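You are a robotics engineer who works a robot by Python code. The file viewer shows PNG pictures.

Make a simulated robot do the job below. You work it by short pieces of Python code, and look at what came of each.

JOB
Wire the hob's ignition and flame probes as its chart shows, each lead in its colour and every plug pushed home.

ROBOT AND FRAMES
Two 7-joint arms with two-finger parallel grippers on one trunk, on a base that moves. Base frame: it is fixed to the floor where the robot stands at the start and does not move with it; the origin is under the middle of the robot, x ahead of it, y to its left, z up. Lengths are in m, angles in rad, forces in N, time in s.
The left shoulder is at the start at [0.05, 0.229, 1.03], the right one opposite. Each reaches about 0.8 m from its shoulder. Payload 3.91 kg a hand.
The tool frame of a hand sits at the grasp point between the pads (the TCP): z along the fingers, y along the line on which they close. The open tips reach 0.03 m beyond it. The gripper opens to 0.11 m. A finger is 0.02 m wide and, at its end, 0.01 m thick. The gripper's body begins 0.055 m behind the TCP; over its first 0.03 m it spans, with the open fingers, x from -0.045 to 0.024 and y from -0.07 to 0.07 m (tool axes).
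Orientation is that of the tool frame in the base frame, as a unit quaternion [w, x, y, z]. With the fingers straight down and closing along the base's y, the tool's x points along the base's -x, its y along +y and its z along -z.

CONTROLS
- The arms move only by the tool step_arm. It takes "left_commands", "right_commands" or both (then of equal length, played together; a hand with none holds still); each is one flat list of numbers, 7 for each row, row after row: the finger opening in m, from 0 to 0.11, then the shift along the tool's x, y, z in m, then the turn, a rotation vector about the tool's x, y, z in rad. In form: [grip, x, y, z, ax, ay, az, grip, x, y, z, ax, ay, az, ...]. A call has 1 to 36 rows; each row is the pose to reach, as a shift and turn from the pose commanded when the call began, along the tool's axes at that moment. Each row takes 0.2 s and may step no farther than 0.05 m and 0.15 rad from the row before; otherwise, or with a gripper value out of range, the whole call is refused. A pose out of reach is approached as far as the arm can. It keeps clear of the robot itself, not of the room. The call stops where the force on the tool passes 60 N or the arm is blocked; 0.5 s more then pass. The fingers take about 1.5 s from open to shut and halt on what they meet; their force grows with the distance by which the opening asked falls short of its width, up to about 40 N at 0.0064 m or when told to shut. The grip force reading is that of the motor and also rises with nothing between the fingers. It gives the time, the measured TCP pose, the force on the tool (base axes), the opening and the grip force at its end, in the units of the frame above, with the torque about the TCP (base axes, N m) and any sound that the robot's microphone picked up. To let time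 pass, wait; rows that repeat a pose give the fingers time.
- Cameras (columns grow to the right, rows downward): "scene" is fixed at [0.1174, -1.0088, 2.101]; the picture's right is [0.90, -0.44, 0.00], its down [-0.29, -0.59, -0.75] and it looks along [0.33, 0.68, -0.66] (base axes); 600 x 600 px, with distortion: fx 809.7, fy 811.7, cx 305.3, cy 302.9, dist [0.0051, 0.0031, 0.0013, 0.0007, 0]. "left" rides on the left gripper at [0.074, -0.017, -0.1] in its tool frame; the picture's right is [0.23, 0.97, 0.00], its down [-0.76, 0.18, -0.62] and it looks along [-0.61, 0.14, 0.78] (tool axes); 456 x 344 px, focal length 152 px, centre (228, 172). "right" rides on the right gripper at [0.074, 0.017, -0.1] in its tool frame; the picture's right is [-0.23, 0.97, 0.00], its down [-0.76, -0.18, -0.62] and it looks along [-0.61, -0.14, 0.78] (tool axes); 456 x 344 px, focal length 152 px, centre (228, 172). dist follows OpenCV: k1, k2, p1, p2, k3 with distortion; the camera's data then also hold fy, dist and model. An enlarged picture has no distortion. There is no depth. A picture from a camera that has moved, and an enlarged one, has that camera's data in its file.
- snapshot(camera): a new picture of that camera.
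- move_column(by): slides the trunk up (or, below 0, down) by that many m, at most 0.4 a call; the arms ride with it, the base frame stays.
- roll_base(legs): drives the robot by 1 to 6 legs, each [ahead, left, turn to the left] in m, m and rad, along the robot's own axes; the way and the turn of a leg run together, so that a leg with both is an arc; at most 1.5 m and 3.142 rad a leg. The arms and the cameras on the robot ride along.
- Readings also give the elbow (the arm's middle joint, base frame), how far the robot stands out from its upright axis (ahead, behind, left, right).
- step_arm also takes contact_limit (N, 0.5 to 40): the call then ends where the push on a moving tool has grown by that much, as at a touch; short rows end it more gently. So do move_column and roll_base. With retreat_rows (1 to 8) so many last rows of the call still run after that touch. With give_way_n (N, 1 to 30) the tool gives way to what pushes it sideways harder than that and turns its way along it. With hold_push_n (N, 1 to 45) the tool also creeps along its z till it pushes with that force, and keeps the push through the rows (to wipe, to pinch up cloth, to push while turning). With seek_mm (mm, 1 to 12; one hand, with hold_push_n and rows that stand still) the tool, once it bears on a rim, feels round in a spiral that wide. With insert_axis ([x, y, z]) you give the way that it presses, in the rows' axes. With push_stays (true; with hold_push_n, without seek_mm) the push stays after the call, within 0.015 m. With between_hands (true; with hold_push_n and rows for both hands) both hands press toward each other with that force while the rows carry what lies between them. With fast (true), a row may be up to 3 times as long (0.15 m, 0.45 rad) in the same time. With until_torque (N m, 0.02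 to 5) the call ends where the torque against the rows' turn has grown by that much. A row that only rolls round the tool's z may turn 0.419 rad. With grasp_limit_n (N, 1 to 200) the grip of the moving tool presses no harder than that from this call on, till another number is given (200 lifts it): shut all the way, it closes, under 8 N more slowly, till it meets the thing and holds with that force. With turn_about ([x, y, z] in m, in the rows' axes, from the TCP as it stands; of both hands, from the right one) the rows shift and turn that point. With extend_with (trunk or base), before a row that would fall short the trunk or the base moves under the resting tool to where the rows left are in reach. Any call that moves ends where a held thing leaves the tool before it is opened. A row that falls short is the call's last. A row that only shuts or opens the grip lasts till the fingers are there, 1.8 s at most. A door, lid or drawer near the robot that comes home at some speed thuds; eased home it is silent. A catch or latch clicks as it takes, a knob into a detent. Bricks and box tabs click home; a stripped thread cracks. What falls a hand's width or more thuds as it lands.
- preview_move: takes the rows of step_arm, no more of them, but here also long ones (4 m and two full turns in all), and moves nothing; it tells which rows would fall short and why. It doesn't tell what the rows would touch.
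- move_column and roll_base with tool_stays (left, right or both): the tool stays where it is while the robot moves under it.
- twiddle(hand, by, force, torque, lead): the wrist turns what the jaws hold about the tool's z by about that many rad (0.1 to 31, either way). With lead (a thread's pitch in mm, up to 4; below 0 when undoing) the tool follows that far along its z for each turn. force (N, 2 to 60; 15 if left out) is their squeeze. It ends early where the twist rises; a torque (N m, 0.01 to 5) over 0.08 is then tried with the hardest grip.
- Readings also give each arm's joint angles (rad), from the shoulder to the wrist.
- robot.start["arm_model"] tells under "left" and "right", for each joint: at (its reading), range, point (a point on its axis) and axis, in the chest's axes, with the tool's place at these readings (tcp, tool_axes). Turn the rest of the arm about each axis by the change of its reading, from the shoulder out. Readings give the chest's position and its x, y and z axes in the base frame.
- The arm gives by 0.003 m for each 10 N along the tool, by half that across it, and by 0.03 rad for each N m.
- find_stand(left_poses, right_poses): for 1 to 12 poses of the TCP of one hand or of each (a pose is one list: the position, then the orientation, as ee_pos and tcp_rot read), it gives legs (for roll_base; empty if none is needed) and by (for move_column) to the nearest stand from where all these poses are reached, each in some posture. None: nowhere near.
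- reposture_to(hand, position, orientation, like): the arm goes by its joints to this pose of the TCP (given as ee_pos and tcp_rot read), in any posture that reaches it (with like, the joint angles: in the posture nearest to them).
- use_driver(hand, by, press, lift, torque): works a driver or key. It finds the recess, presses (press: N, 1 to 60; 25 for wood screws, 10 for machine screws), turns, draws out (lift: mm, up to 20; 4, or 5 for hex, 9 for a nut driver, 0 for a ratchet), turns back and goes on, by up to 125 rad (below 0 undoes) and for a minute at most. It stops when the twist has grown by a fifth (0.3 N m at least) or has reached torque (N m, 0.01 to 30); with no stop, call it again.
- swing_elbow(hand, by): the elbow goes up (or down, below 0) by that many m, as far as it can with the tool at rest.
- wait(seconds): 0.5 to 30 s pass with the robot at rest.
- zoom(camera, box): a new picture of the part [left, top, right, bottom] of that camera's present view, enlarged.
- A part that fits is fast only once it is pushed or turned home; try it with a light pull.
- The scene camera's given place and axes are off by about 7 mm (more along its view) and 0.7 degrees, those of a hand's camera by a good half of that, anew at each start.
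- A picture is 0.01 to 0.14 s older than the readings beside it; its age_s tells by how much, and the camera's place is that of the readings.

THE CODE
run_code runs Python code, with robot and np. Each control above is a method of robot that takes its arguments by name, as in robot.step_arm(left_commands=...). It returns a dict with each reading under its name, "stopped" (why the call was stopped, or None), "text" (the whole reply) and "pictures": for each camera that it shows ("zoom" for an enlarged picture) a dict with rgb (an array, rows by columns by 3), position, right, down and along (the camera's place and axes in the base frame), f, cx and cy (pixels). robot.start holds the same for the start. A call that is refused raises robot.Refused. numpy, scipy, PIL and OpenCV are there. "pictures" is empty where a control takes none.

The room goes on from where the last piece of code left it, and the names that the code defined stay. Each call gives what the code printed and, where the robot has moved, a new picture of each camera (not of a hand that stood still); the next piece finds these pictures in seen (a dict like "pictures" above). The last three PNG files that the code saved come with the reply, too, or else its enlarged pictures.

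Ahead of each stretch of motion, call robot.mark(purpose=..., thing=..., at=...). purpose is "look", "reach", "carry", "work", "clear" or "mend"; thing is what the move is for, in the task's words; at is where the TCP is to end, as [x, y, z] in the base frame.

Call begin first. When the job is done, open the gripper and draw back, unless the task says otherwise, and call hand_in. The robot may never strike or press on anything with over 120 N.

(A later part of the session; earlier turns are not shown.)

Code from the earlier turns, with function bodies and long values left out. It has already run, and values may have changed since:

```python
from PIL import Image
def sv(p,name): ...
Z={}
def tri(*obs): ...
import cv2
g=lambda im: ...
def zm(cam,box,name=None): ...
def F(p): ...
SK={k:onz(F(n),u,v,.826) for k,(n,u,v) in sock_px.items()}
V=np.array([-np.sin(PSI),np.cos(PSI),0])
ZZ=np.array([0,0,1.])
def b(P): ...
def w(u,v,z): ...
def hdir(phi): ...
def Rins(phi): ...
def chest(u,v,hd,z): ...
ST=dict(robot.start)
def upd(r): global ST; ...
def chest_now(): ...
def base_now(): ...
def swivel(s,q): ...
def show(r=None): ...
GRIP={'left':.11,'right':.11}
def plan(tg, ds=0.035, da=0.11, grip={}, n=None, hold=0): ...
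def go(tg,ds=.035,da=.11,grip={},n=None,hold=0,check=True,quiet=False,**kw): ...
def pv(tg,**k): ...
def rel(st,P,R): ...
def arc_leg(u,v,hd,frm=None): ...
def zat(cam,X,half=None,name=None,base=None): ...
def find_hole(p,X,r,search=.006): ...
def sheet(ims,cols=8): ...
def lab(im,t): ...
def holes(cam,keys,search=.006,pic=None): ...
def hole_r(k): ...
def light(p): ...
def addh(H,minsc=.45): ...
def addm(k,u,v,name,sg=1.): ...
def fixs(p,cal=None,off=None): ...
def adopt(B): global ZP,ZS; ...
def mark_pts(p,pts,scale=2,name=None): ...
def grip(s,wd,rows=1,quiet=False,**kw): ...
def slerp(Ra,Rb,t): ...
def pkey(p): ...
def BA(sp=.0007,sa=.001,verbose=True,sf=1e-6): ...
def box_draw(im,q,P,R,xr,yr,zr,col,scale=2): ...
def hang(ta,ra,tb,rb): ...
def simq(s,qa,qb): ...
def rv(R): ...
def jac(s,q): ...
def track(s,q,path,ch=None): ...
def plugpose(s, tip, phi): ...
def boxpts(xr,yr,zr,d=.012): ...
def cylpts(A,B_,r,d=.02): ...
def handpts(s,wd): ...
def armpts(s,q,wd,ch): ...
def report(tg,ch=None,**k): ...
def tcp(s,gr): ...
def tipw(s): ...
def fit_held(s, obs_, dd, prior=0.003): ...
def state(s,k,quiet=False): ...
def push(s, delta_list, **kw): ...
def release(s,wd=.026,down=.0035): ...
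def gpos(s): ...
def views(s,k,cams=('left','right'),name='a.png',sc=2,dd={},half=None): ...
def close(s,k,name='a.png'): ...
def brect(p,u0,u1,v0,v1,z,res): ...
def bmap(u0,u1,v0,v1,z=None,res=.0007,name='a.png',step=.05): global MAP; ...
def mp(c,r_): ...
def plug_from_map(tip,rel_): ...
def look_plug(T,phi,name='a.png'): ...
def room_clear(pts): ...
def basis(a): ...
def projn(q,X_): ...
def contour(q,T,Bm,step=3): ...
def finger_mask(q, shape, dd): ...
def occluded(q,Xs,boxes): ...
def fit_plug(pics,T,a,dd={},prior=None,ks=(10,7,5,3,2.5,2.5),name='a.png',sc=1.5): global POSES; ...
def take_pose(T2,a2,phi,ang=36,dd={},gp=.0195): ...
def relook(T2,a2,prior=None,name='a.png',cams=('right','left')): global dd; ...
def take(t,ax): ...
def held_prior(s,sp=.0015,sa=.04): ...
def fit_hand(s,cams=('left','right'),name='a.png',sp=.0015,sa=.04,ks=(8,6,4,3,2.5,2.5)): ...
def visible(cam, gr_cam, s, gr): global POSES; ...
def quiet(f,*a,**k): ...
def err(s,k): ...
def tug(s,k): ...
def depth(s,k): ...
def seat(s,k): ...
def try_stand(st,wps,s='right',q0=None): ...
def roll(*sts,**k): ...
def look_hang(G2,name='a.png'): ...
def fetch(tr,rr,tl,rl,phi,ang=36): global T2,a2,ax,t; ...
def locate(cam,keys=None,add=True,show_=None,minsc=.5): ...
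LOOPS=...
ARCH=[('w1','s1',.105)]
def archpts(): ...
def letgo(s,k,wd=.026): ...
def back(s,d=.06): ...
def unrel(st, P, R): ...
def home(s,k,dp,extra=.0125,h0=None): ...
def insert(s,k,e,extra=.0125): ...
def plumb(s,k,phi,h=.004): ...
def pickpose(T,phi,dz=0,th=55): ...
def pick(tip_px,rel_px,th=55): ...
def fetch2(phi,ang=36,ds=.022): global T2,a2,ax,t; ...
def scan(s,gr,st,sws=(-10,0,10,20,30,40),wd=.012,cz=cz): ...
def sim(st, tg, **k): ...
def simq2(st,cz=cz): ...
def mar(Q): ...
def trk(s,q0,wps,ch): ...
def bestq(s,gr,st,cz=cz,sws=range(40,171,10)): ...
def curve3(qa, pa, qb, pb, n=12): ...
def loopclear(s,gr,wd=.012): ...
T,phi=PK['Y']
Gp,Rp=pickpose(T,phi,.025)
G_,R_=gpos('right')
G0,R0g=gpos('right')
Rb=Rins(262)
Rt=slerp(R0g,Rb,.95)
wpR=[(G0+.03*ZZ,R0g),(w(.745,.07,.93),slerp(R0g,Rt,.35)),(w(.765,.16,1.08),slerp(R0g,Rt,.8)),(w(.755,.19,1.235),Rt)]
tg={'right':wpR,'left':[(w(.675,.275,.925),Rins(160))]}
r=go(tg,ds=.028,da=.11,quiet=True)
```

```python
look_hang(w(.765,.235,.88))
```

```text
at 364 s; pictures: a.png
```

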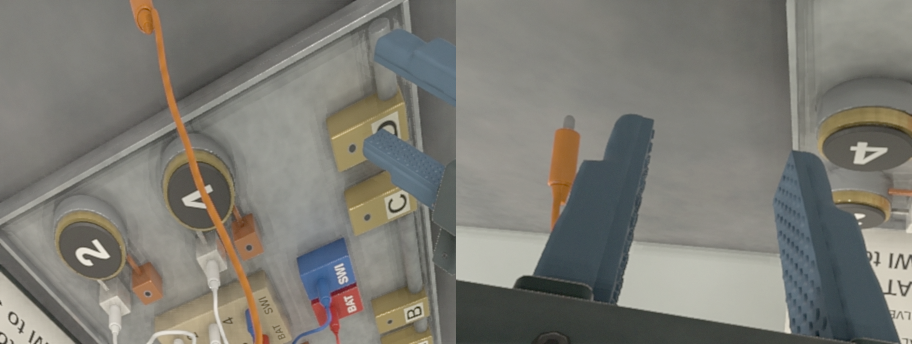

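```python
X=tri((F('dr'),143,12),(F('dl'),565-456,160));print(b(X[0]),X[1])
ims=[]
for i in range(2):
    pr=zat('right',X[0],half=35,name='dr');pl=zat('left',X[0],half=50,name='dl');ims.append(np.hstack([g(p['rgb']) for p in(pr,pl)]))
Image.fromarray(np.vstack(ims)).save('a.png')
zm('scene',[240,90,400,290],'ts');sv(Z['ts'],'b.png')
```

```text
[0.7875 0.1764 0.8791] [0.019981124865126584, 0.019981124865126626]
Traceback (most recent call last):
  File "code182", line 4, in <module>
    pr=zat('right',X[0],half=35,name='dr');pl=zat('left',X[0],half=50,name='dl');ims.append(np.hstack([g(p['rgb']) for p in(pr,pl)]))
                                                                                                         ~^^^^^^^
TypeError: 'NoneType' object is not subscriptable
at 368 s; pictures: 2922_zoom.png
```

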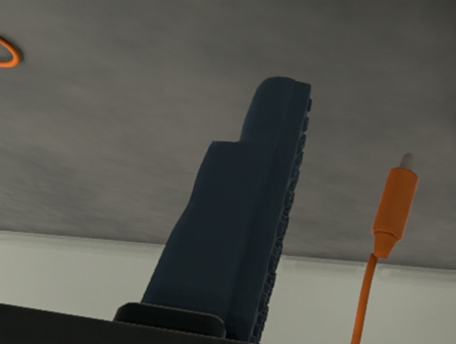

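```python
def hang_px(cam,box):
    p=robot.snapshot(camera=cam)['pictures'][cam];im=p['rgb'].astype(float);x0,y0,x1,y1=box;s_=im[y0:y1,x0:x1]
    m=(s_[...,0]>1.5*s_[...,1])&(s_[...,0]>2.2*s_[...,2])&(s_[...,0]>90);m=cv2.erode(m.astype(np.uint8),np.ones((3,3)))>0
    ys,xs=np.nonzero(m);return (round(xs.mean()+x0,1),round(ys.mean()+y0,1),len(xs)) if len(xs) else None
r=robot.wait(seconds=3);upd(r)
for i in range(8): print(hang_px('left',(150,130,262,195)))
look_hang(w(.765,.235,.88))
```

```text
(np.float64(216.5), np.float64(153.4), 64)
(np.float64(218.1), np.float64(155.8), 53)
(np.float64(216.2), np.float64(157.7), 48)
(np.float64(211.7), np.float64(158.7), 42)
(np.float64(205.7), np.float64(158.2), 42)
None
None
None
at 376 s; pictures: scene, a.png
```

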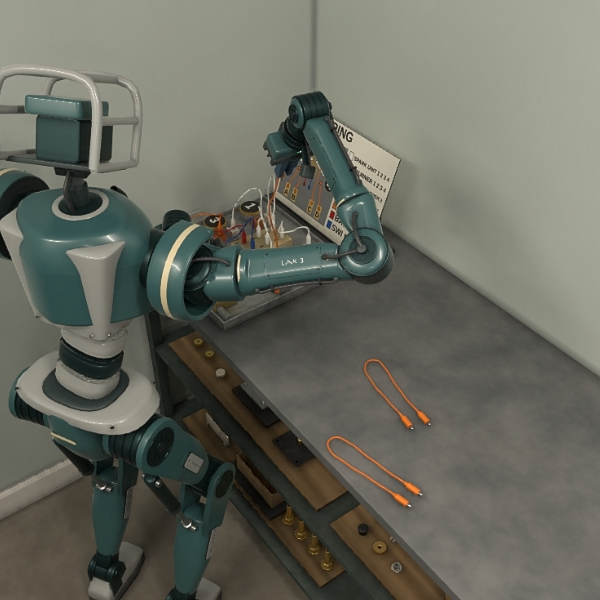

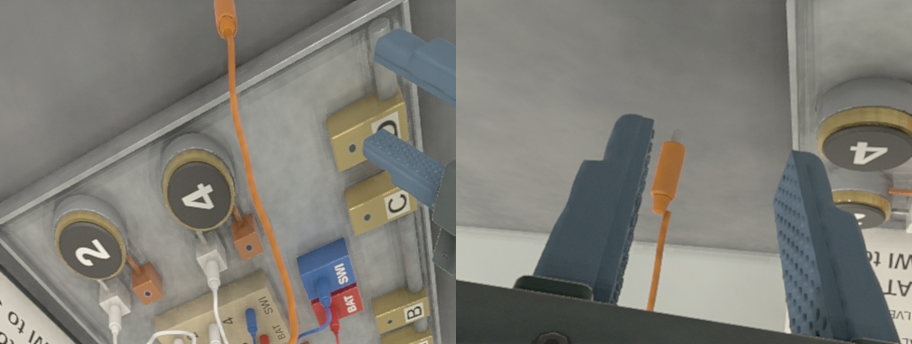

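```python
r=robot.wait(seconds=12);upd(r)
print([hang_px('right',(150,0,262,62)) for i in range(14)])
look_hang(w(.775,.215,.88))
```

```text
[(np.float64(201.1), np.float64(11.0), 42), (np.float64(201.5), np.float64(14.2), 48), (np.float64(201.0), np.float64(12.0), 47), (np.float64(201.3), np.float64(12.8), 44), (np.float64(201.2), np.float64(12.0), 45), (np.float64(201.2), np.float64(12.7), 48), (np.float64(201.4), np.float64(13.7), 49), (np.float64(201.3), np.float64(12.2), 47), (np.float64(201.1), np.float64(12.0), 49), (np.float64(201.4), np.float64(13.3), 45), (np.float64(201.3), np.float64(12.9), 45), (np.float64(201.3), np.float64(13.2), 46), (np.float64(201.3), np.float64(13.5), 48), (np.float64(201.6), np.float64(14.4), 48)]
at 391 s; pictures: scene, a.png
```

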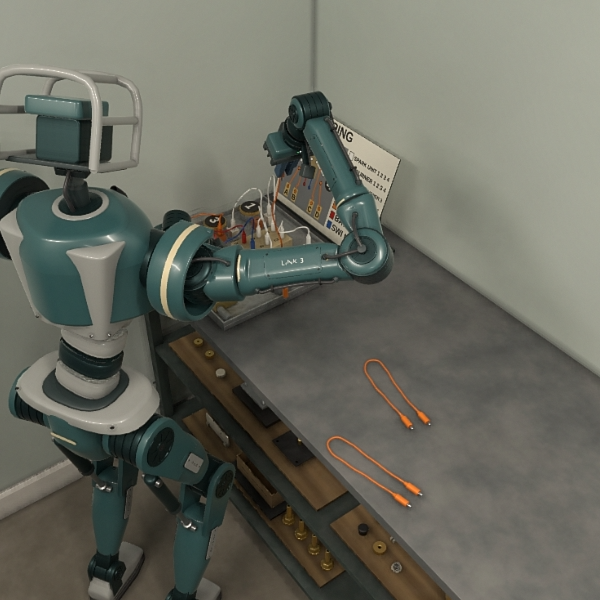

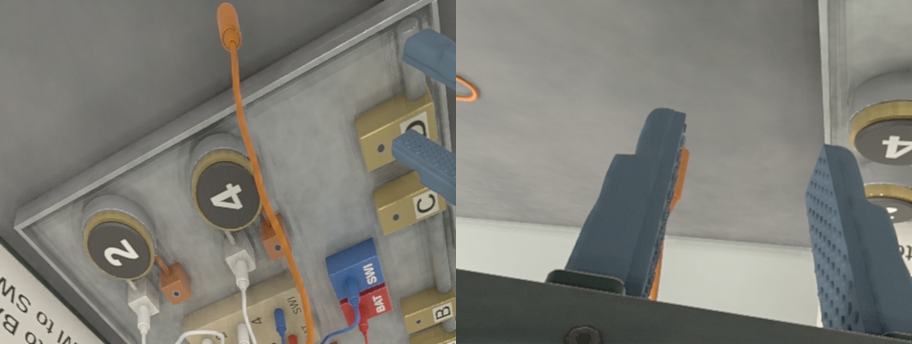

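```python
pr=zm('right',[166,0,242,57],'dr');pl=zm('left',[170,125,246,182],'dl');ps=zm('scene',[250,245,320,315],'ds')
Image.fromarray(np.hstack([g(p['rgb']) for p in(pr,pl)])).save('a.png');sv(ps,'b.png')
```

```text
at 391 s; pictures: a.png, b.png
```

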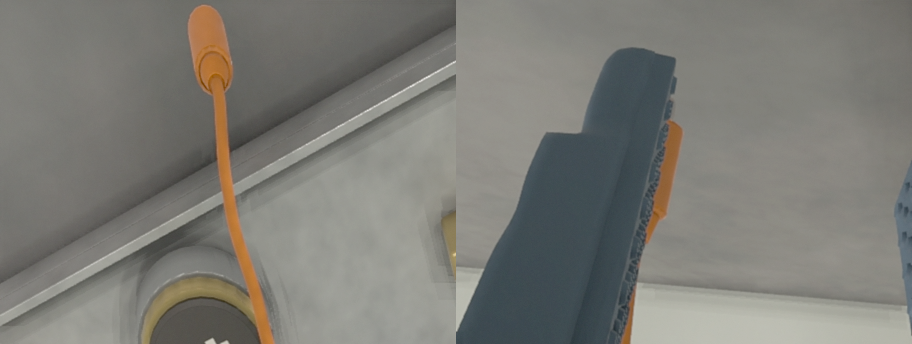

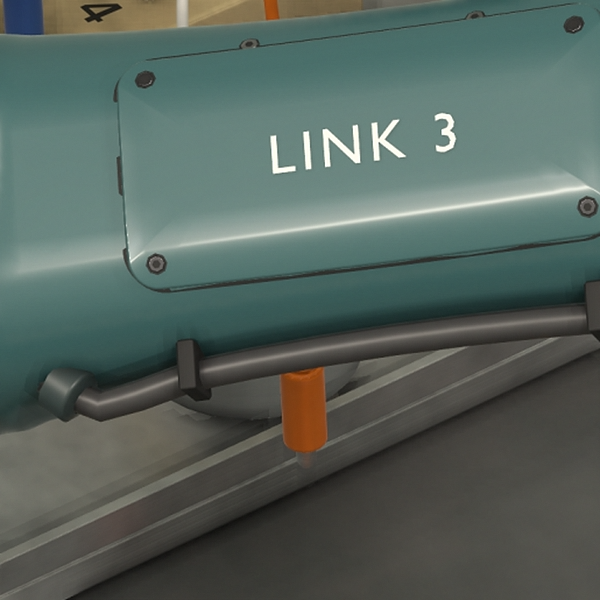

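```python
Xf=tri((F('dr'),204,24),(F('dl'),207,125),(F('ds'),305,442));Xr=tri((F('dr'),216,80),(F('dl'),183,245));print(b(Xf[0]),Xf[1],b(Xr[0]),Xr[1])
a2=(Xf[0]-Xr[0]);print(np.linalg.norm(a2));a2/=np.linalg.norm(a2);T2=Xf[0]+.0095*a2;print(b(a2))
dd={c:locate(c) for c in('left','right')}
T2,a2=fit_plug([Z['dr'],Z['dl']],T2,a2,dd,prior=None,name='a.png');print(b(T2),b(a2))
G2,RL=take_pose(T2,a2,160,36,dd)
report({'left':[(G2+.03*hdir(160),RL),(G2,RL)]},ds=.02)
```

```text
[0.7727 0.2104 0.8684] [0.0008250102417728857, 0.0003462181607554597, 0.0007336421506177508] [0.7714 0.2104 0.9057] [0.0009309650240927164, 0.0009309650240927557]
0.037281611254442557
[ 0.036   0.0011 -0.9994]
left located by [('C', 0.5), ('D', 1.1), ('o4', 0.8)] shift mm [0.84 0.02 1.24]
right located by [('B', 0.9), ('C', 0.6), ('D', 0.3), ('o2', 0.4), ('o4', 0.2)] shift mm [-0.24  0.5   1.2 ]
plug tip [0.7726 0.2109 0.8614] axis [ 0.033 -0.004 -0.999] inliers 104/123 sd [0.25 0.24 0.26] [0.5 0.6]
[0.7726 0.2109 0.8614] [ 0.0333 -0.0041 -0.9994]
every row is in reach
left rows 8 {'wall': 0.183, 'chart': 0.343, 'bench': 0.094, 'hob': 0.075, 'plugs': 0.165, 'arch': 0.162} q end [ 0.52 -0.27 -1.02  1.54  0.12 -1.39  0.31] sw 18 margin 0.13
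arm-arm [0.207, 0.201, 0.193, 0.185, 0.179, 0.171, 0.163, 0.159]
at 391 s; pictures: scene, a.png
```

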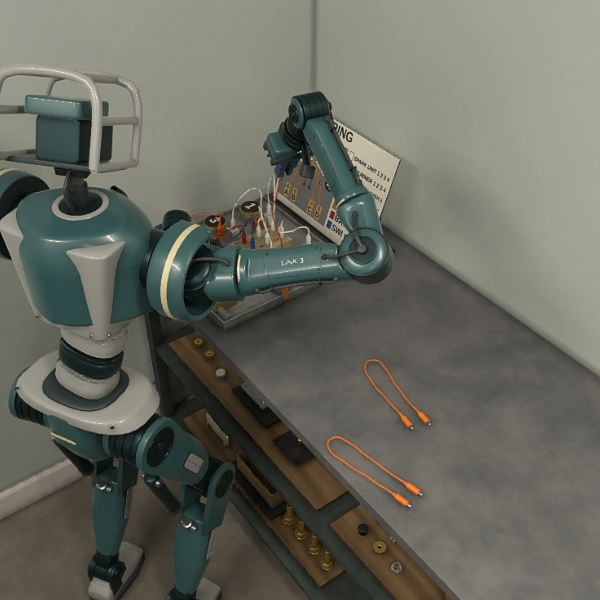

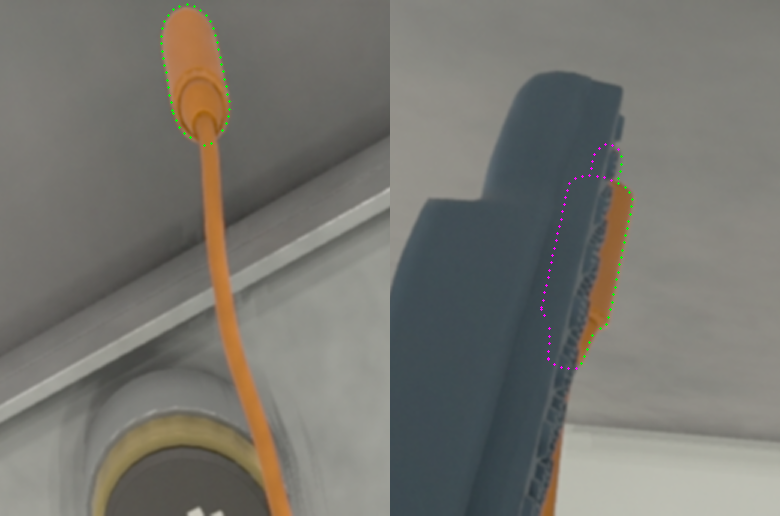

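```python
fetch2(160)
```

```text
left located by [('o2', 0.9), ('o4', 0.7)] shift mm [0.84 0.55 0.16]
right located by [('B', 0.9), ('o2', 0.3), ('o4', 0.2)] shift mm [-0.26  0.48  1.23]
plug tip [0.7728 0.2112 0.861 ] axis [ 0.04   0.003 -0.999] inliers 160/234 sd [0.24 0.15 0.12] [0.3 0.5]
in left hand: tip [17.7 -0.8 42.3] angle 35.6 ay 0.004 grip pt [ 0.9 -1.  18.7]
width 0.0106 39.8
at 394 s; pictures: scene, left, a.png
```

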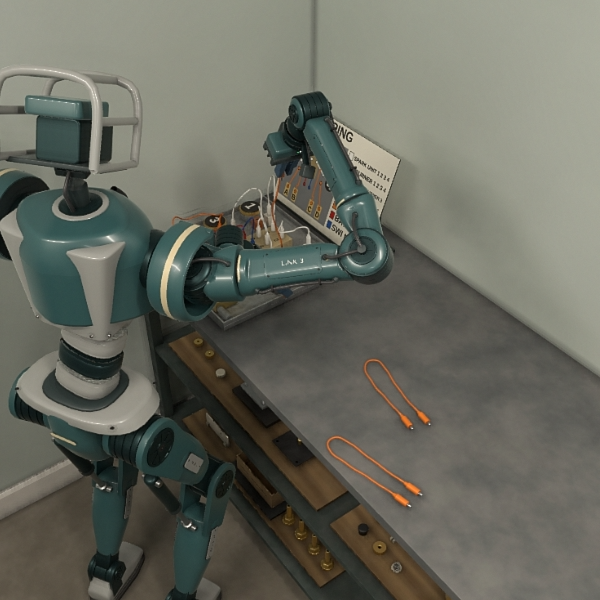

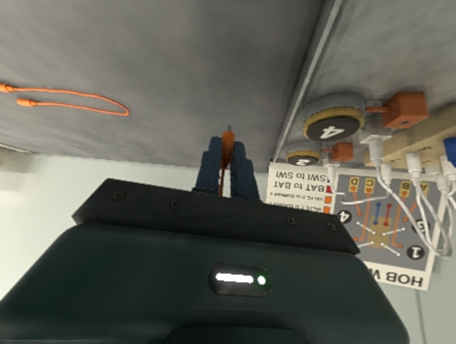

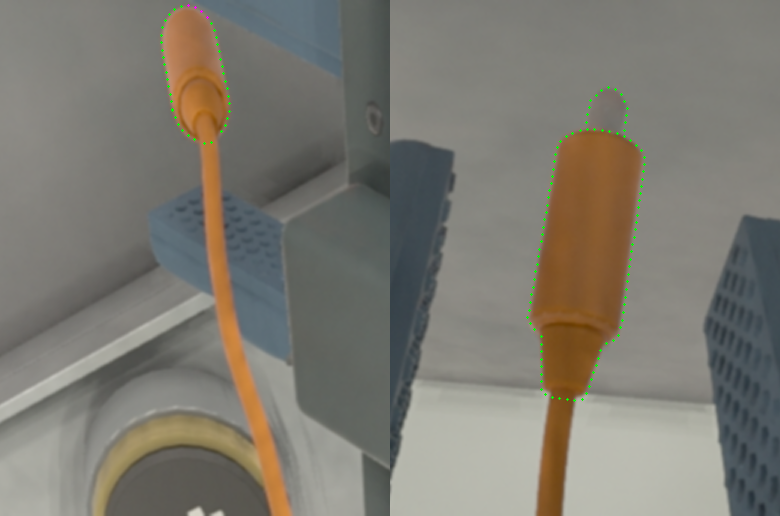

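```python
sv(zm('scene',[165,170,295,270],'hs'),'a.png')
sv(zm('right',[180,75,290,158],'hr'),'b.png')
sv(zm('left',[350,140,456,270],'hl'),'c.png')
```

```text
at 394 s; pictures: a.png, b.png, c.png
```

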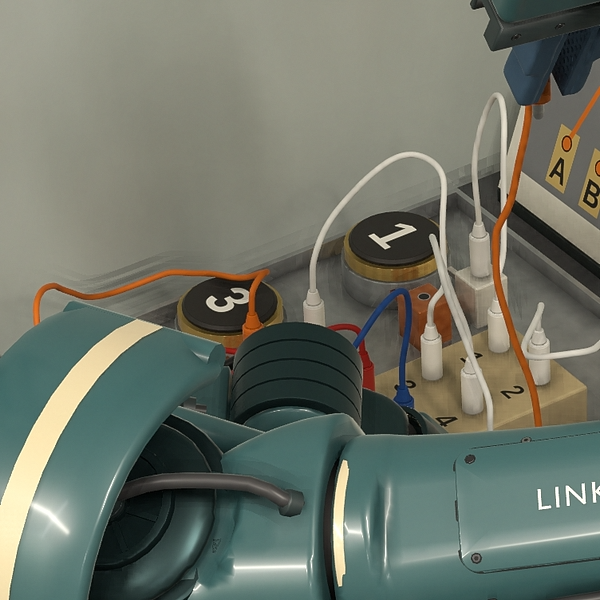

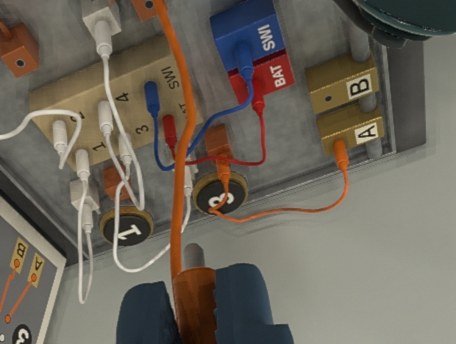

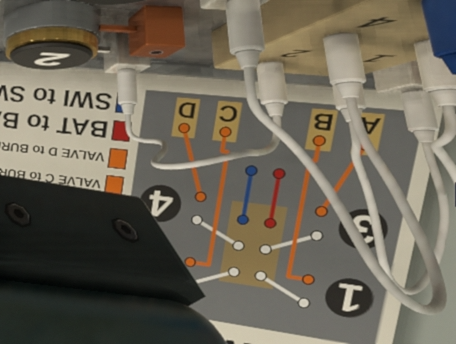

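```python
S=F('hs');Rq=F('hr')
w3c=curve3(S,[(313,290),(313,260),(326,222),(352,190),(385,163),(412,154),(433,162),(443,185),(444,235),(443,275),(441,290),(432,305),(431,325)],Rq,[(188,195),(187,218),(172,243),(150,263),(132,269),(119,262),(115,240),(117,200),(120,187),(128,178),(127,163)],n=14)
w1c=curve3(S,[(479,222),(475,185),(478,135),(487,103),(497,94),(503,105),(504,150),(504,230),(501,275),(498,297)],Rq,[(88,232),(91,255),(89,285),(82,302),(79,285),(79,240),(80,210),(86,192),(84,180)],n=10)
o3c=curve3(S,[(37,320),(38,295),(52,286),(85,296),(120,290),(170,272),(215,274),(250,276),(268,272),(256,282),(251,310)],Rq,[(343,170),(346,190),(335,206),(310,211),(275,209),(245,217),(225,219),(211,211),(222,203),(226,195),(224,183)],n=12)
w4c=curve3(F('hl'),[(248,66),(255,100),(285,140),(330,195),(365,260),(400,300),(428,308),(440,285),(425,235),(392,180),(360,130),(350,105)],Rq,[(106,55),(108,90),(118,125),(133,155),(141,190),(140,209),(132,198),(115,165),(107,138)],n=12)
```

```text
[[0.856, 0.574, 0.863], [0.862, 0.581, 0.877], [0.872, 0.586, 0.889], [0.891, 0.609, 0.883], [0.909, 0.616, 0.888], [0.918, 0.596, 0.912], [0.938, 0.598, 0.911], [0.92, 0.542, 0.946], [0.931, 0.546, 0.924], [0.932, 0.548, 0.896], [0.919, 0.527, 0.897], [0.913, 0.521, 0.883], [0.904, 0.515, 0.871], [0.891, 0.501, 0.864]] res max 0.0028
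[[0.972, 0.57, 0.867], [0.975, 0.577, 0.887], [0.982, 0.585, 0.906], [0.998, 0.598, 0.923], [0.97, 0.537, 0.964], [0.968, 0.534, 0.938], [0.963, 0.528, 0.919], [0.956, 0.52, 0.896], [0.95, 0.515, 0.878], [0.936, 0.498, 0.867]] res max 0.0023
[[0.699, 0.615, 0.874], [0.702, 0.625, 0.881], [0.718, 0.648, 0.878], [0.747, 0.678, 0.851], [0.771, 0.698, 0.826], [0.779, 0.662, 0.848], [0.774, 0.614, 0.884], [0.806, 0.645, 0.857], [0.834, 0.668, 0.834], [0.844, 0.637, 0.845], [0.829, 0.583, 0.88], [0.817, 0.58, 0.86]] res max 0.0173
[[0.856, 0.392, 0.859], [0.859, 0.396, 0.872], [0.862, 0.406, 0.888], [0.863, 0.416, 0.902], [0.859, 0.423, 0.921], [0.857, 0.428, 0.941], [0.858, 0.436, 0.952], [0.868, 0.459, 0.956], [0.878, 0.471, 0.935], [0.885, 0.472, 0.913], [0.89, 0.468, 0.89], [0.893, 0.464, 0.864]] res max 0.0019
at 394 s; pictures: none, as the robot has not moved
```

```python
w3c=[w(.857,.578,.861),w(.864,.582,.885),w(.885,.585,.915),w(.905,.572,.938),w(.922,.55,.945),w(.931,.546,.924),w(.925,.535,.897),w(.906,.517,.877),w(.893,.507,.861)]
o3c=[w(.697,.621,.861),w(.702,.63,.881),w(.72,.648,.876),w(.765,.645,.865),w(.81,.645,.86),w(.84,.62,.86),w(.829,.585,.88),w(.815,.578,.861)]
LOOPS+= [w3c,w1c,w4c,o3c];ARCH[:]=[('w1','s1',.09)]
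L_=plugpose('left',SK['o1']+.007*ZZ,152)
Rw=(w(.80,.44,1.04),Rins(232))
tg={'left':[(w(.745,.26,.96),Rins(163)),(w(.735,.45,1.0),Rins(170)),(w(.81,.585,1.02),Rins(170)),(w(.925,.598,.985),Rins(163)),(w(.934,.592,.905),Rins(157)),L_],'right':[(w(.76,.30,1.19),Rins(250)),(w(.78,.40,1.12),Rins(238)),Rw]}
report(tg,ds=.04);print(loopclear('left',L_),visible('right',Rw,'left',L_))
```

```text
left hand would fall short: row 17, 18, 19 (row 17: the arm is stretched; short by 0.015 m and 0.017 rad; the last pose is in reach with the trunk moved by -0.15 m; with extend_with the robot looks for a place from which the rows are in reach)
left rows 19 {'wall': 0.038, 'chart': 0.152, 'bench': 0.054, 'hob': 0.009, 'plugs': 0.009, 'arch': 0.004} q end [ 0.98  0.04 -0.66  0.76  0.86 -1.14 -0.65] sw 33 margin 0.16
right rows 19 {'wall': 0.276, 'chart': 0.322, 'bench': 0.246, 'hob': 0.201, 'plugs': 0.167, 'arch': 0.088} q end [ 1.81  0.5  -1.79  1.84  1.22 -1.06  1.05] sw 103 margin 0.42
arm-arm [0.146, 0.127, 0.11, 0.111, 0.115, 0.118, 0.119, 0.122, 0.121, 0.124, 0.133, 0.145, 0.142, 0.144, 0.15, 0.136, 0.122, 0.104, 0.095]
span [0.33, 0.3, 0.27, 0.25, 0.24, 0.23, 0.23, 0.22, 0.22, 0.22, 0.23, 0.24, 0.24, 0.24, 0.25, 0.26, 0.26, 0.26, 0.26]
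[0.092, 0.05, 0.097, 0.002, 0.023, 0.069, 0.026, 0.022] [1 1 0 0 0 0 1]
at 394 s; pictures: scene
```

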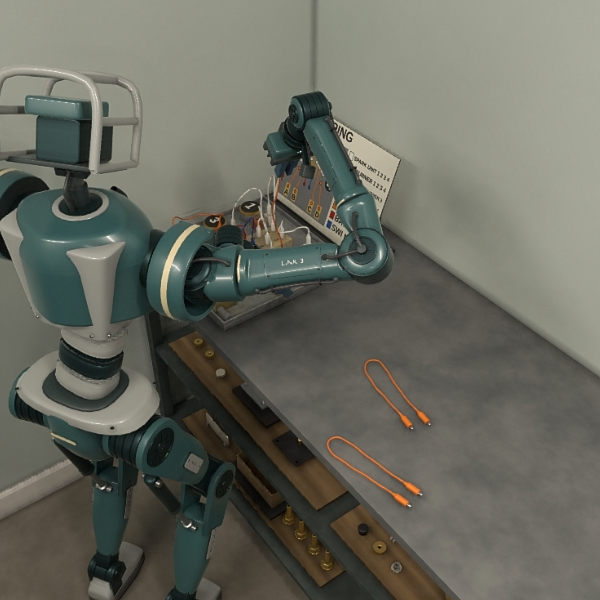

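```python
cz=chest_now()[0][2];st0=np.array(base_now())
tg1={'left':[(w(.745,.26,.96),Rins(163)),(w(.735,.45,1.0),Rins(170))],'right':[(w(.77,.34,1.17),Rins(246))]}
rest={'left':[(w(.81,.585,1.02),Rins(170)),(w(.925,.598,.985),Rins(163)),(w(.934,.592,.905),Rins(157)),L_,plugpose('left',SK['o1']-.02*ZZ,152)],'right':[Rw]}
cmd,path=plan(tg1,ds=.04)
for st in ((.312,.23,16),(.312,.24,13),(.312,.25,15),(.312,.22,12)):
    ch=chest(*st,cz);txt=str(st)
    for s in('left','right'):
        q=track(s,ST[s+'_joint angles'],path[s])[-1]
        for f in np.linspace(.2,1,5): q=track(s,q,[path[s][-1]],chest(*(st0+(np.array(st)-st0)*f),cz))[-1]
        Q=trk(s,q,rest[s],ch);rc=[room_clear(armpts(s,q_,.012,ch)) for q_ in Q]
        txt+=' | %s wall %.3f sw %.0f m %.2f q4 %.2f'%(s,min(r_['wall'] for r_ in rc),swivel(s,Q[-1]),mar(Q),Q[-1][3])
        if s=='right':
            for ph_ in(225,240):
                Q2=trk(s,Q[-1],[plugpose('right',SK['B']-.01*ZZ,ph_)],ch);txt+=' B/%d m %.2f'%(ph_,mar(Q2))
    print(txt)
```

```text
(0.312, 0.23, 16) | left wall 0.034 sw 21 m 0.10 q4 0.66 | right wall 0.276 sw 104 m 0.60 q4 1.70 B/225 m 0.14 B/240 m 0.23
(0.312, 0.24, 13) | left wall 0.025 sw 22 m 0.08 q4 0.82 | right wall 0.276 sw 105 m 0.63 q4 1.68 B/225 m 0.12 B/240 m 0.20
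(0.312, 0.25, 15) | left wall 0.022 sw 22 m 0.08 q4 0.77 | right wall 0.276 sw 104 m 0.58 q4 1.74 B/225 m 0.19 B/240 m 0.28
(0.312, 0.22, 12) | left wall 0.036 sw 22 m 0.09 q4 0.79 | right wall 0.276 sw 106 m 0.56 q4 1.59 B/225 m 0.02 B/240 m 0.11
at 394 s; pictures: none, as the robot has not moved
```

```python
report(tg1,ds=.04)
robot.mark(purpose='carry',thing='orange lead (valve B to burner 1)',at=tcp('left',L_))
r=go(tg1,ds=.04,quiet=True);print(r['stopped'])
r=roll((.312,.23,13),tool_stays='both');show(r)
tg={'left':rest['left'][:4],'right':[Rw]};report(tg,ds=.03)
```

```text
every row is in reach
left rows 9 {'wall': 0.107, 'chart': 0.345, 'bench': 0.106, 'hob': 0.121, 'plugs': 0.123, 'arch': 0.077} q end [ 0.66  0.09 -0.57  1.97  0.47 -1.82  0.19] sw 23 margin 0.16
right rows 9 {'wall': 0.379, 'chart': 9.0, 'bench': 0.376, 'hob': 0.331, 'plugs': 0.312, 'arch': 0.246} q end [ 2.02  0.86 -1.59  2.04  1.67 -1.2   0.57] sw 94 margin 0.45
arm-arm [0.145, 0.125, 0.106, 0.106, 0.108, 0.105, 0.106, 0.108, 0.109]
span [0.33, 0.3, 0.26, 0.24, 0.23, 0.22, 0.21, 0.21, 0.21]
None
rolled None None [ 0.313  0.227 12.985]
stopped: None t 398.6
left tcp_b [0.7218 0.4527 1.0154] F [0.3, 0.1, 0.0] w 0.0105 g 40.3 q [ 0.51  0.29 -0.4   2.23  0.47 -1.91  0.3 ] sw 25 elb [0.447 0.582 0.941]
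right tcp_b [0.7599 0.3209 1.186 ] F [0.4, -0.9, -0.2] w 0.0107 g 40.1 q [ 1.95  0.57 -1.54  1.87  1.7  -1.14  0.44] sw 97 elb [ 0.691 -0.074  1.297]
base [ 0.313  0.227 12.985] chest z 1.1955 out [0.495, 0.295, 0.374, 0.436]
every row is in reach
left rows 15 {'wall': 0.028, 'chart': 0.127, 'bench': 0.066, 'hob': 0.02, 'plugs': 0.017, 'arch': 0.001} q end [ 0.87  0.24 -0.31  0.86  0.78 -1.19 -0.69] sw 23 margin 0.11
right rows 15 {'wall': 0.276, 'chart': 0.322, 'bench': 0.246, 'hob': 0.201, 'plugs': 0.167, 'arch': 0.088} q end [ 1.77  0.21 -1.76  1.64  1.3  -0.98  0.89] sw 104 margin 0.61
arm-arm [0.11, 0.108, 0.109, 0.115, 0.126, 0.14, 0.143, 0.145, 0.149, 0.153, 0.15, 0.146, 0.142, 0.133, 0.129]
span [0.21, 0.2, 0.21, 0.21, 0.22, 0.23, 0.23, 0.23, 0.24, 0.25, 0.25, 0.26, 0.26, 0.26, 0.26]
at 399 s; pictures: scene, right, left
```

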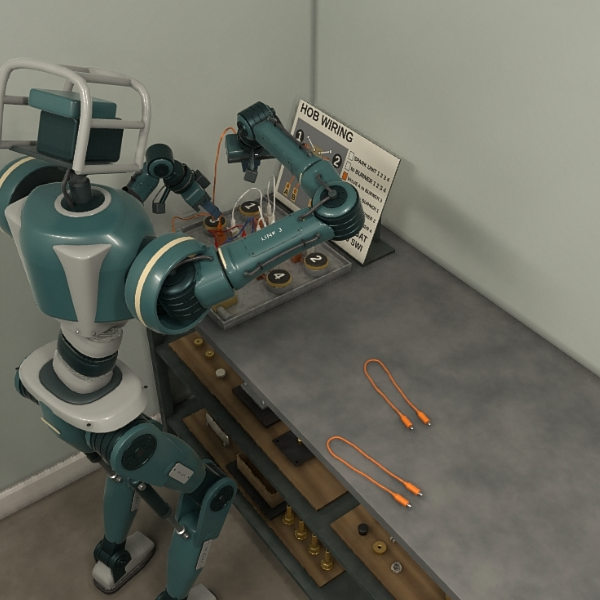

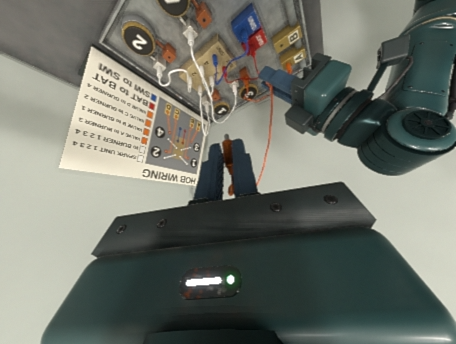

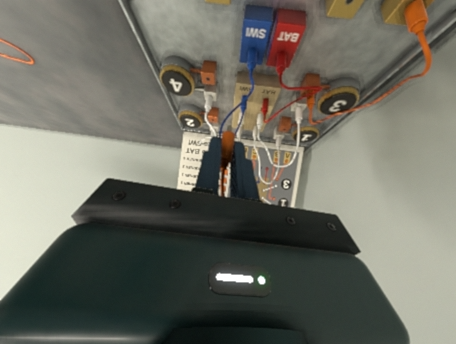

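```python
sv(zm('left',[240,95,340,175],'hl'),'a.png')
sv(zm('scene',[205,165,295,255],'hs'),'b.png')
```

```text
at 399 s; pictures: a.png, b.png
```

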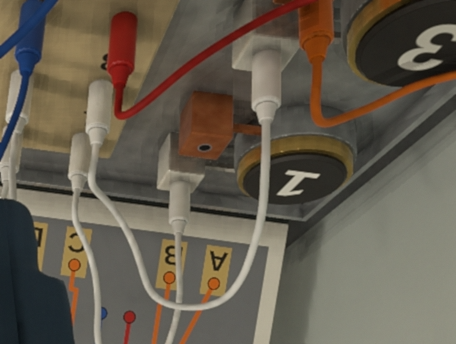

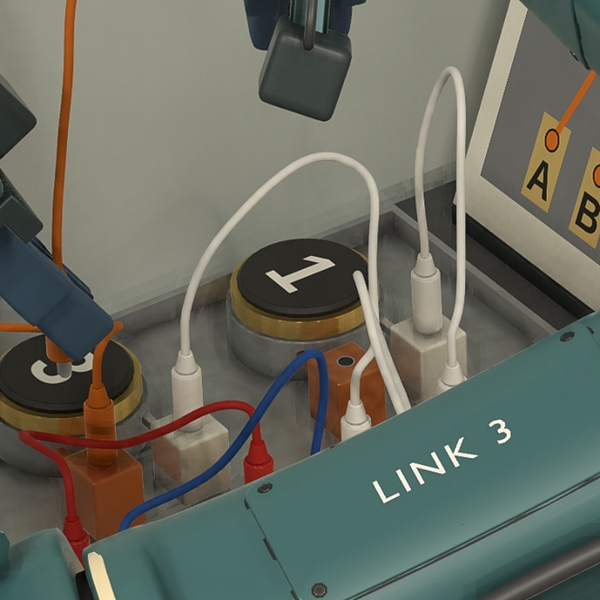

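```python
w3n=curve3(F('hs'),[(186,352),(186,310),(200,270),(228,225),(270,185),(305,161),(335,157),(362,172),(374,200),(373,260),(374,310),(373,350),(358,372),(355,400)],F('hl'),[(266,120),(265,170),(261,215),(248,265),(225,297),(195,308),(165,302),(145,280),(132,245),(112,210),(94,185),(96,165),(97,142)],n=14)
LOOPS[3]=w3n
for ph_ in(145,152,160): print(ph_,[loopclear('left',plugpose('left',SK['o1']+h*ZZ+dv*V,ph_))[3] for h,dv in((.11,.02),(.08,.02),(.05,.015),(.03,.005),(.007,0),(-.01,0))])
```

```text
[[0.859, 0.579, 0.858], [0.86, 0.579, 0.873], [0.867, 0.581, 0.887], [0.879, 0.586, 0.897], [0.898, 0.589, 0.91], [0.911, 0.585, 0.92], [0.933, 0.591, 0.917], [0.935, 0.575, 0.924], [0.937, 0.558, 0.92], [0.93, 0.545, 0.909], [0.923, 0.534, 0.894], [0.915, 0.523, 0.883], [0.901, 0.509, 0.877], [0.894, 0.508, 0.858]] res max 0.0043
145 [0.029, 0.002, 0.002, 0.002, 0.003, 0.002]
152 [0.028, 0.002, 0.003, 0.003, 0.001, 0.002]
160 [0.027, 0.002, 0.003, 0.002, 0.001, 0.002]
at 399 s; pictures: none, as the robot has not moved
```

```python
tg={'left':[(w(.81,.585,1.02),Rins(172)),(w(.925,.612,.99),Rins(169)),(w(.941,.614,.92),Rins(166)),(w(.941,.610,.885),Rins(162))],'right':[Rw]};report(tg,ds=.03)
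print([loopclear('left',x) for x in tg['left'][1:]])
```

```text
every row is in reach
left rows 15 {'wall': 0.03, 'chart': 0.133, 'bench': 0.091, 'hob': 0.045, 'plugs': 0.035, 'arch': 0.002} q end [ 0.89  0.27 -0.3   0.91  0.69 -1.21 -0.5 ] sw 24 margin 0.10
right rows 15 {'wall': 0.276, 'chart': 0.322, 'bench': 0.246, 'hob': 0.201, 'plugs': 0.167, 'arch': 0.088} q end [ 1.77  0.21 -1.76  1.64  1.3  -0.98  0.89] sw 104 margin 0.61
arm-arm [0.109, 0.107, 0.107, 0.111, 0.121, 0.134, 0.141, 0.144, 0.147, 0.151, 0.153, 0.152, 0.15, 0.144, 0.141]
span [0.21, 0.2, 0.2, 0.21, 0.21, 0.22, 0.23, 0.23, 0.24, 0.25, 0.26, 0.26, 0.27, 0.27, 0.27]
[[0.165, 0.149, 0.16, 0.058, 0.067, 0.137, 0.133, 0.063], [0.136, 0.099, 0.134, 0.008, 0.035, 0.109, 0.085, 0.032], [0.124, 0.072, 0.125, 0.003, 0.029, 0.099, 0.051, 0.031]]
at 399 s; pictures: scene
```

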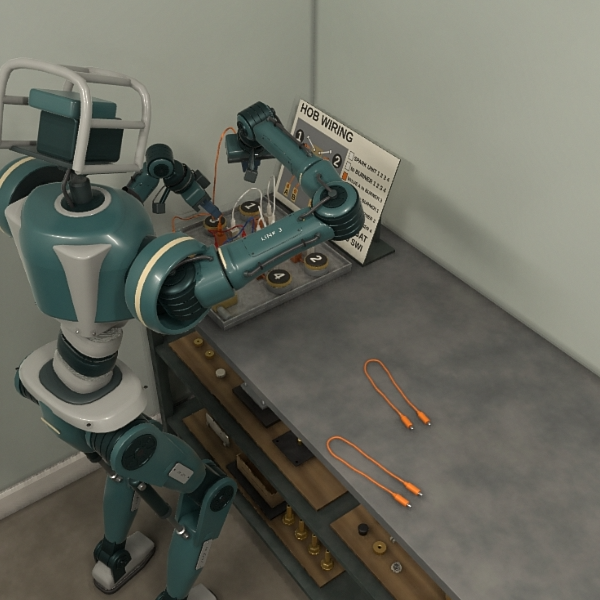

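```python
r=go(tg,ds=.03)
sv(zm('scene',[205,165,295,255],'hs'),'b.png');sv(zm('left',[130,70,290,200],'hl'),'a.png')
```

```text
stopped: None t 402.0
left tcp_b [0.931  0.6138 0.9023] F [0.6, 0.3, 0.1] w 0.0105 g 40.4 q [ 0.91  0.29 -0.35  0.9   0.73 -1.19 -0.49] sw 26 elb [0.533 0.597 1.025]
right tcp_b [0.7885 0.4245 1.0555] F [-0.6, 0.1, -0.2] w 0.0107 g 40.2 q [ 1.76  0.21 -1.74  1.63  1.29 -1.    0.88] sw 103 elb [0.719 0.039 1.252]
base [ 0.313  0.227 12.985] chest z 1.1951 out [0.719, 0.295, 0.372, 0.33]
at 402 s; pictures: scene, right, left, b.png, a.png
```

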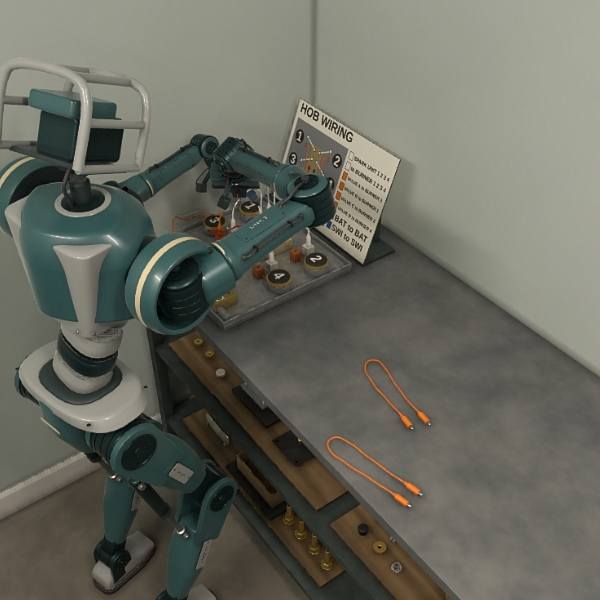

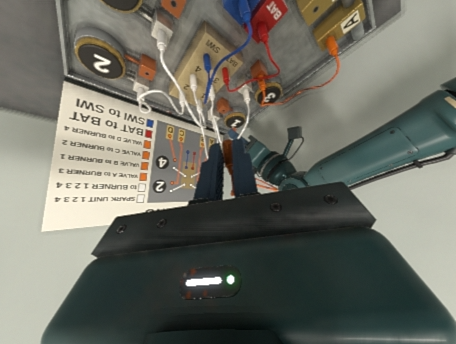

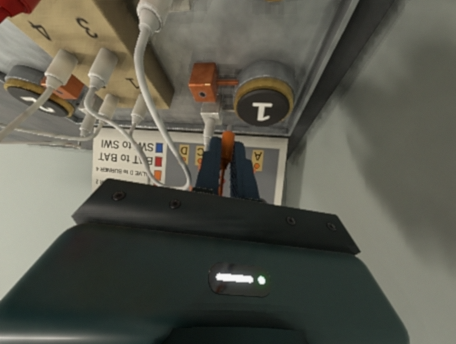

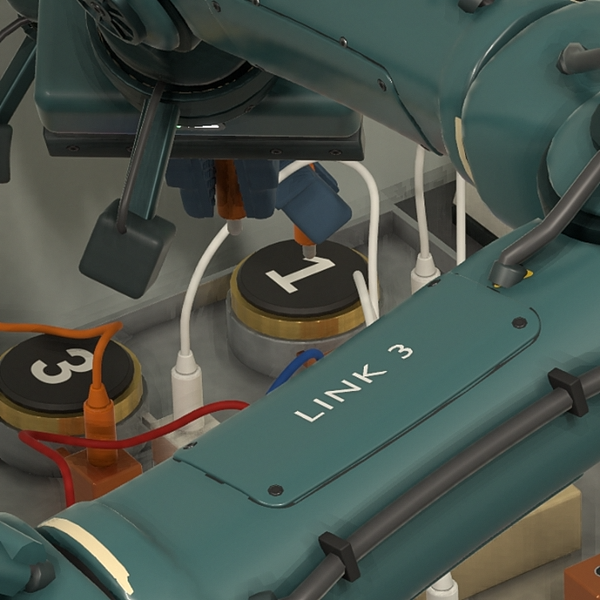

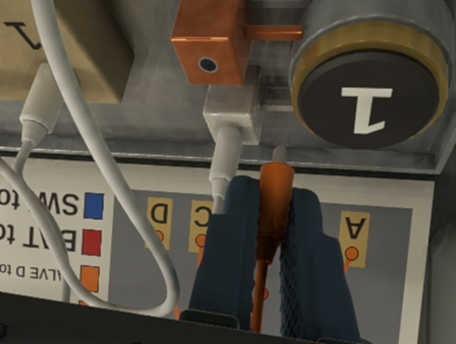

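```python
dd['left']=locate('left')
L_=plugpose('left',SK['o1']+.006*ZZ-dd['left'],154)
for Rw_ in [(w(.80,.43,1.04),Rins(215)),(w(.80,.44,1.04),Rins(250)),(w(.78,.45,1.02),Rins(245)),(w(.76,.46,1.02),Rins(240))]: print(visible('right',Rw_,'left',L_))
Rw=(w(.78,.45,1.03),Rins(243))
tg={'left':[(w(.938,.590,.868),slerp(gpos('left')[1],L_[1],.7)),L_],'right':[Rw]};report(tg,ds=.012,da=.05)
r=go(tg,ds=.012,da=.05)
dd={c:locate(c) for c in('left','right')};fit_hand('left');e=err('left','o1')
```

```text
left located by [('o1', 1.8), ('o2', 0.7)] shift mm [0.27 0.9  0.08]
[1 1 1 0 0 0 1]
[1 1 0 0 0 0 1]
[1 1 0 0 0 0 1]
[1 1 1 0 0 0 1]
every row is in reach
left rows 6 {'wall': 0.031, 'chart': 0.127, 'bench': 0.065, 'hob': 0.019, 'plugs': 0.017, 'arch': 0.0} q end [ 0.86  0.26 -0.36  0.89  0.79 -1.17 -0.62] sw 26 margin 0.66
right rows 6 {'wall': 0.268, 'chart': 0.322, 'bench': 0.236, 'hob': 0.191, 'plugs': 0.155, 'arch': 0.081} q end [ 1.73  0.22 -1.73  1.65  1.35 -0.92  0.68] sw 101 margin 0.61
arm-arm [0.142, 0.137, 0.13, 0.124, 0.118, 0.115]
span [0.27, 0.27, 0.27, 0.27, 0.26, 0.26]
stopped: None t 403.7
left tcp_b [0.9256 0.582  0.8727] F [0.8, 0.9, 0.1] w 0.0105 g 40.2 q [ 0.86  0.26 -0.36  0.89  0.78 -1.16 -0.62] sw 26 elb [0.528 0.587 1.016]
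right tcp_b [0.7702 0.4331 1.0466] F [0.9, -0.8, -0.7] w 0.0107 g 40.0 q [ 1.74  0.22 -1.74  1.65  1.34 -0.92  0.7 ] sw 102 elb [0.716 0.038 1.24 ]
base [ 0.313  0.227 12.985] chest z 1.1963 out [0.706, 0.295, 0.362, 0.332]
left located by [('o1', 0.0)] shift mm [-0.03  0.06 -0.07]
right located by [('B', 0.7), ('o1', 0.6), ('o2', 0.5)] shift mm [ 0.52  0.7  -0.26]
plug tip [0.9347 0.578  0.8303] axis [-0.011  0.001 -1.   ] inliers 75/107 sd [0.49 0.17 0.3 ] [0.4 1.3]
left held tip [18.2 -0.3 42.2] was [17.7  0.  42.3] angle 36.1 was 35.6 ay -0.004
left o1 tip-socket mm [-0.6   0.    5.51]
at 404 s; pictures: scene, right, left, a.png
```

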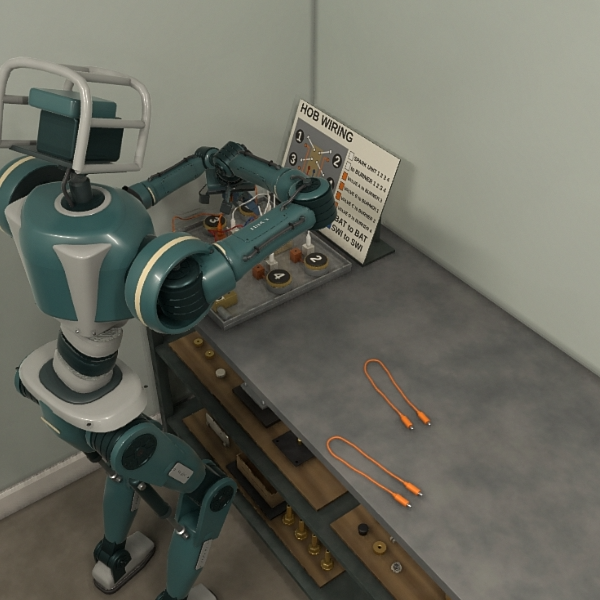

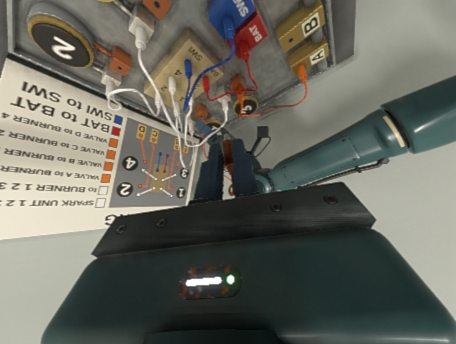

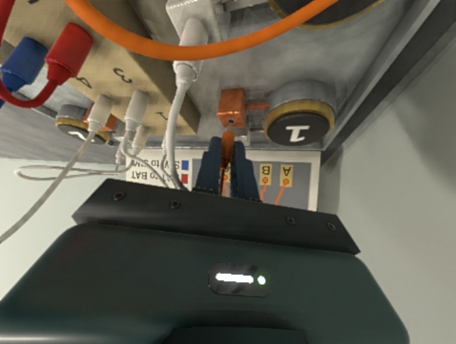

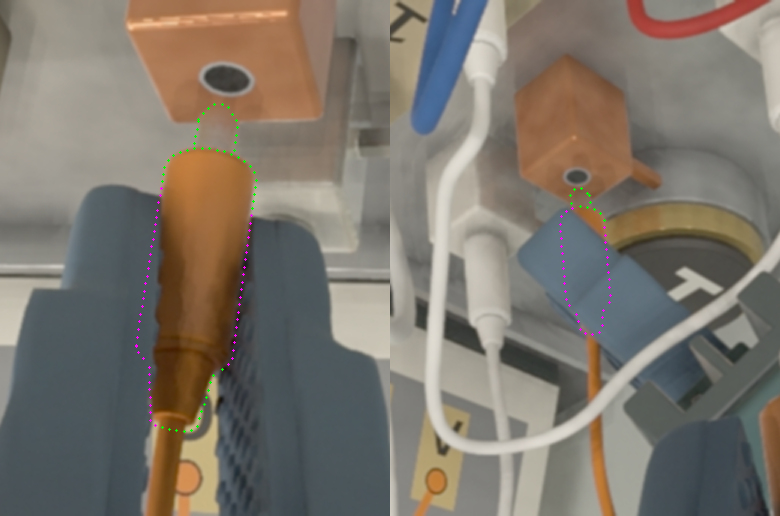

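```python
ok=insert('left','o1',e);print(ok);close('left','o1')
```

```text
stopped: None | F [1.1 3.5 5.5] T [0.12, -0.06, 0.04] w 0.0105 {}
depth mm 4.7 [-0.1 -0.9 -4.7] None
stopped: None | F [-9.3  0.  18.3] T [-0.11, 0.17, -0.01] w 0.0105 {'heard': 'snap'}
depth mm 10.1 [ -0.6   0.5 -10.1] snap
stopped: None | F [-1.7  0.4 -7.5] T [0.03, 0.14, 0.0] w 0.0105 {}
pull -7.5 N: depth mm 9.3 None
False
at 409 s; pictures: scene, left, a.png
```

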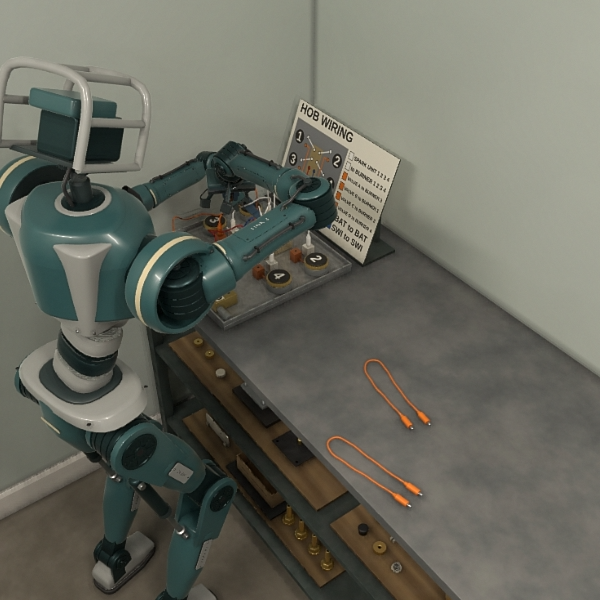

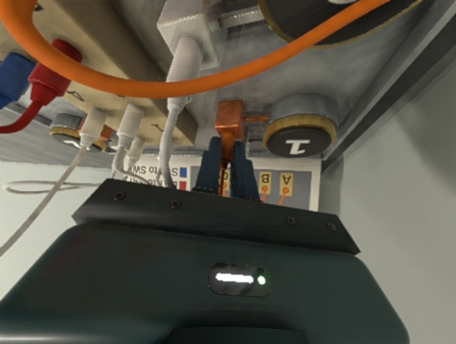

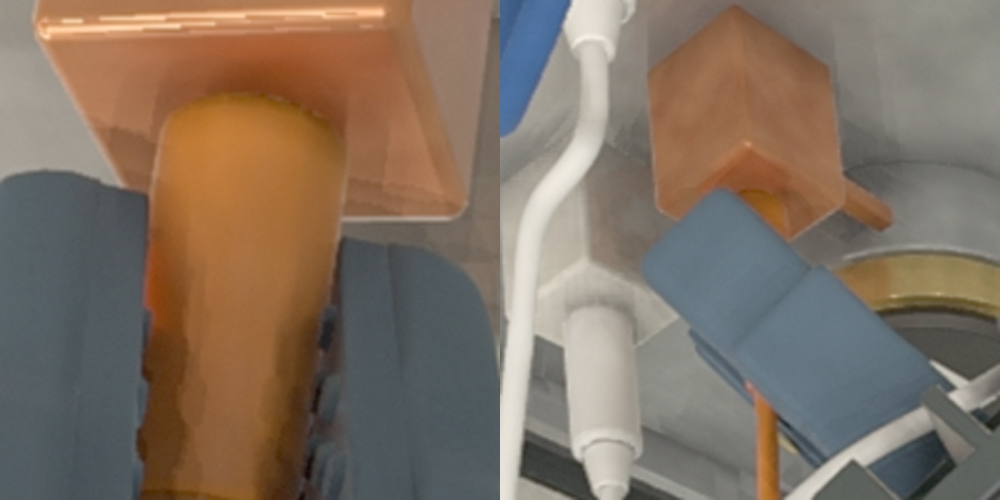

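```python
letgo('left','o1',.024)
sv(zm('scene',[180,120,300,240],'hs'),'a.png');sv(zm('right',[170,90,330,210],'hr'),'b.png')
G_,R_=gpos('left')
Rr_=plugpose('right',SK['B']+.007*ZZ,238)
tgl=[(G_-.025*R_[:,2],R_),(G_-.06*R_[:,2]-.005*V,slerp(R_,Rins(170),.5)),(w(.86,.60,.975),Rins(172)),(w(.72,.62,1.0),Rins(178))]
report({'left':tgl},ds=.025)
```

```text
released None 0.0246 [0.7, 0.4, -0.6] None
every row is in reach
left rows 14 {'wall': -0.01, 'chart': 0.124, 'bench': 0.057, 'hob': 0.012, 'plugs': 0.004, 'arch': 0.004} q end [ 0.39  0.61 -0.02  2.12  0.75 -1.75  0.15] sw 33 margin 0.25
arm-arm [0.117, 0.122, 0.117, 0.106, 0.099, 0.097, 0.094, 0.093, 0.095, 0.099, 0.106, 0.115, 0.12, 0.122]
at 410 s; pictures: scene, left, a.png, b.png
```

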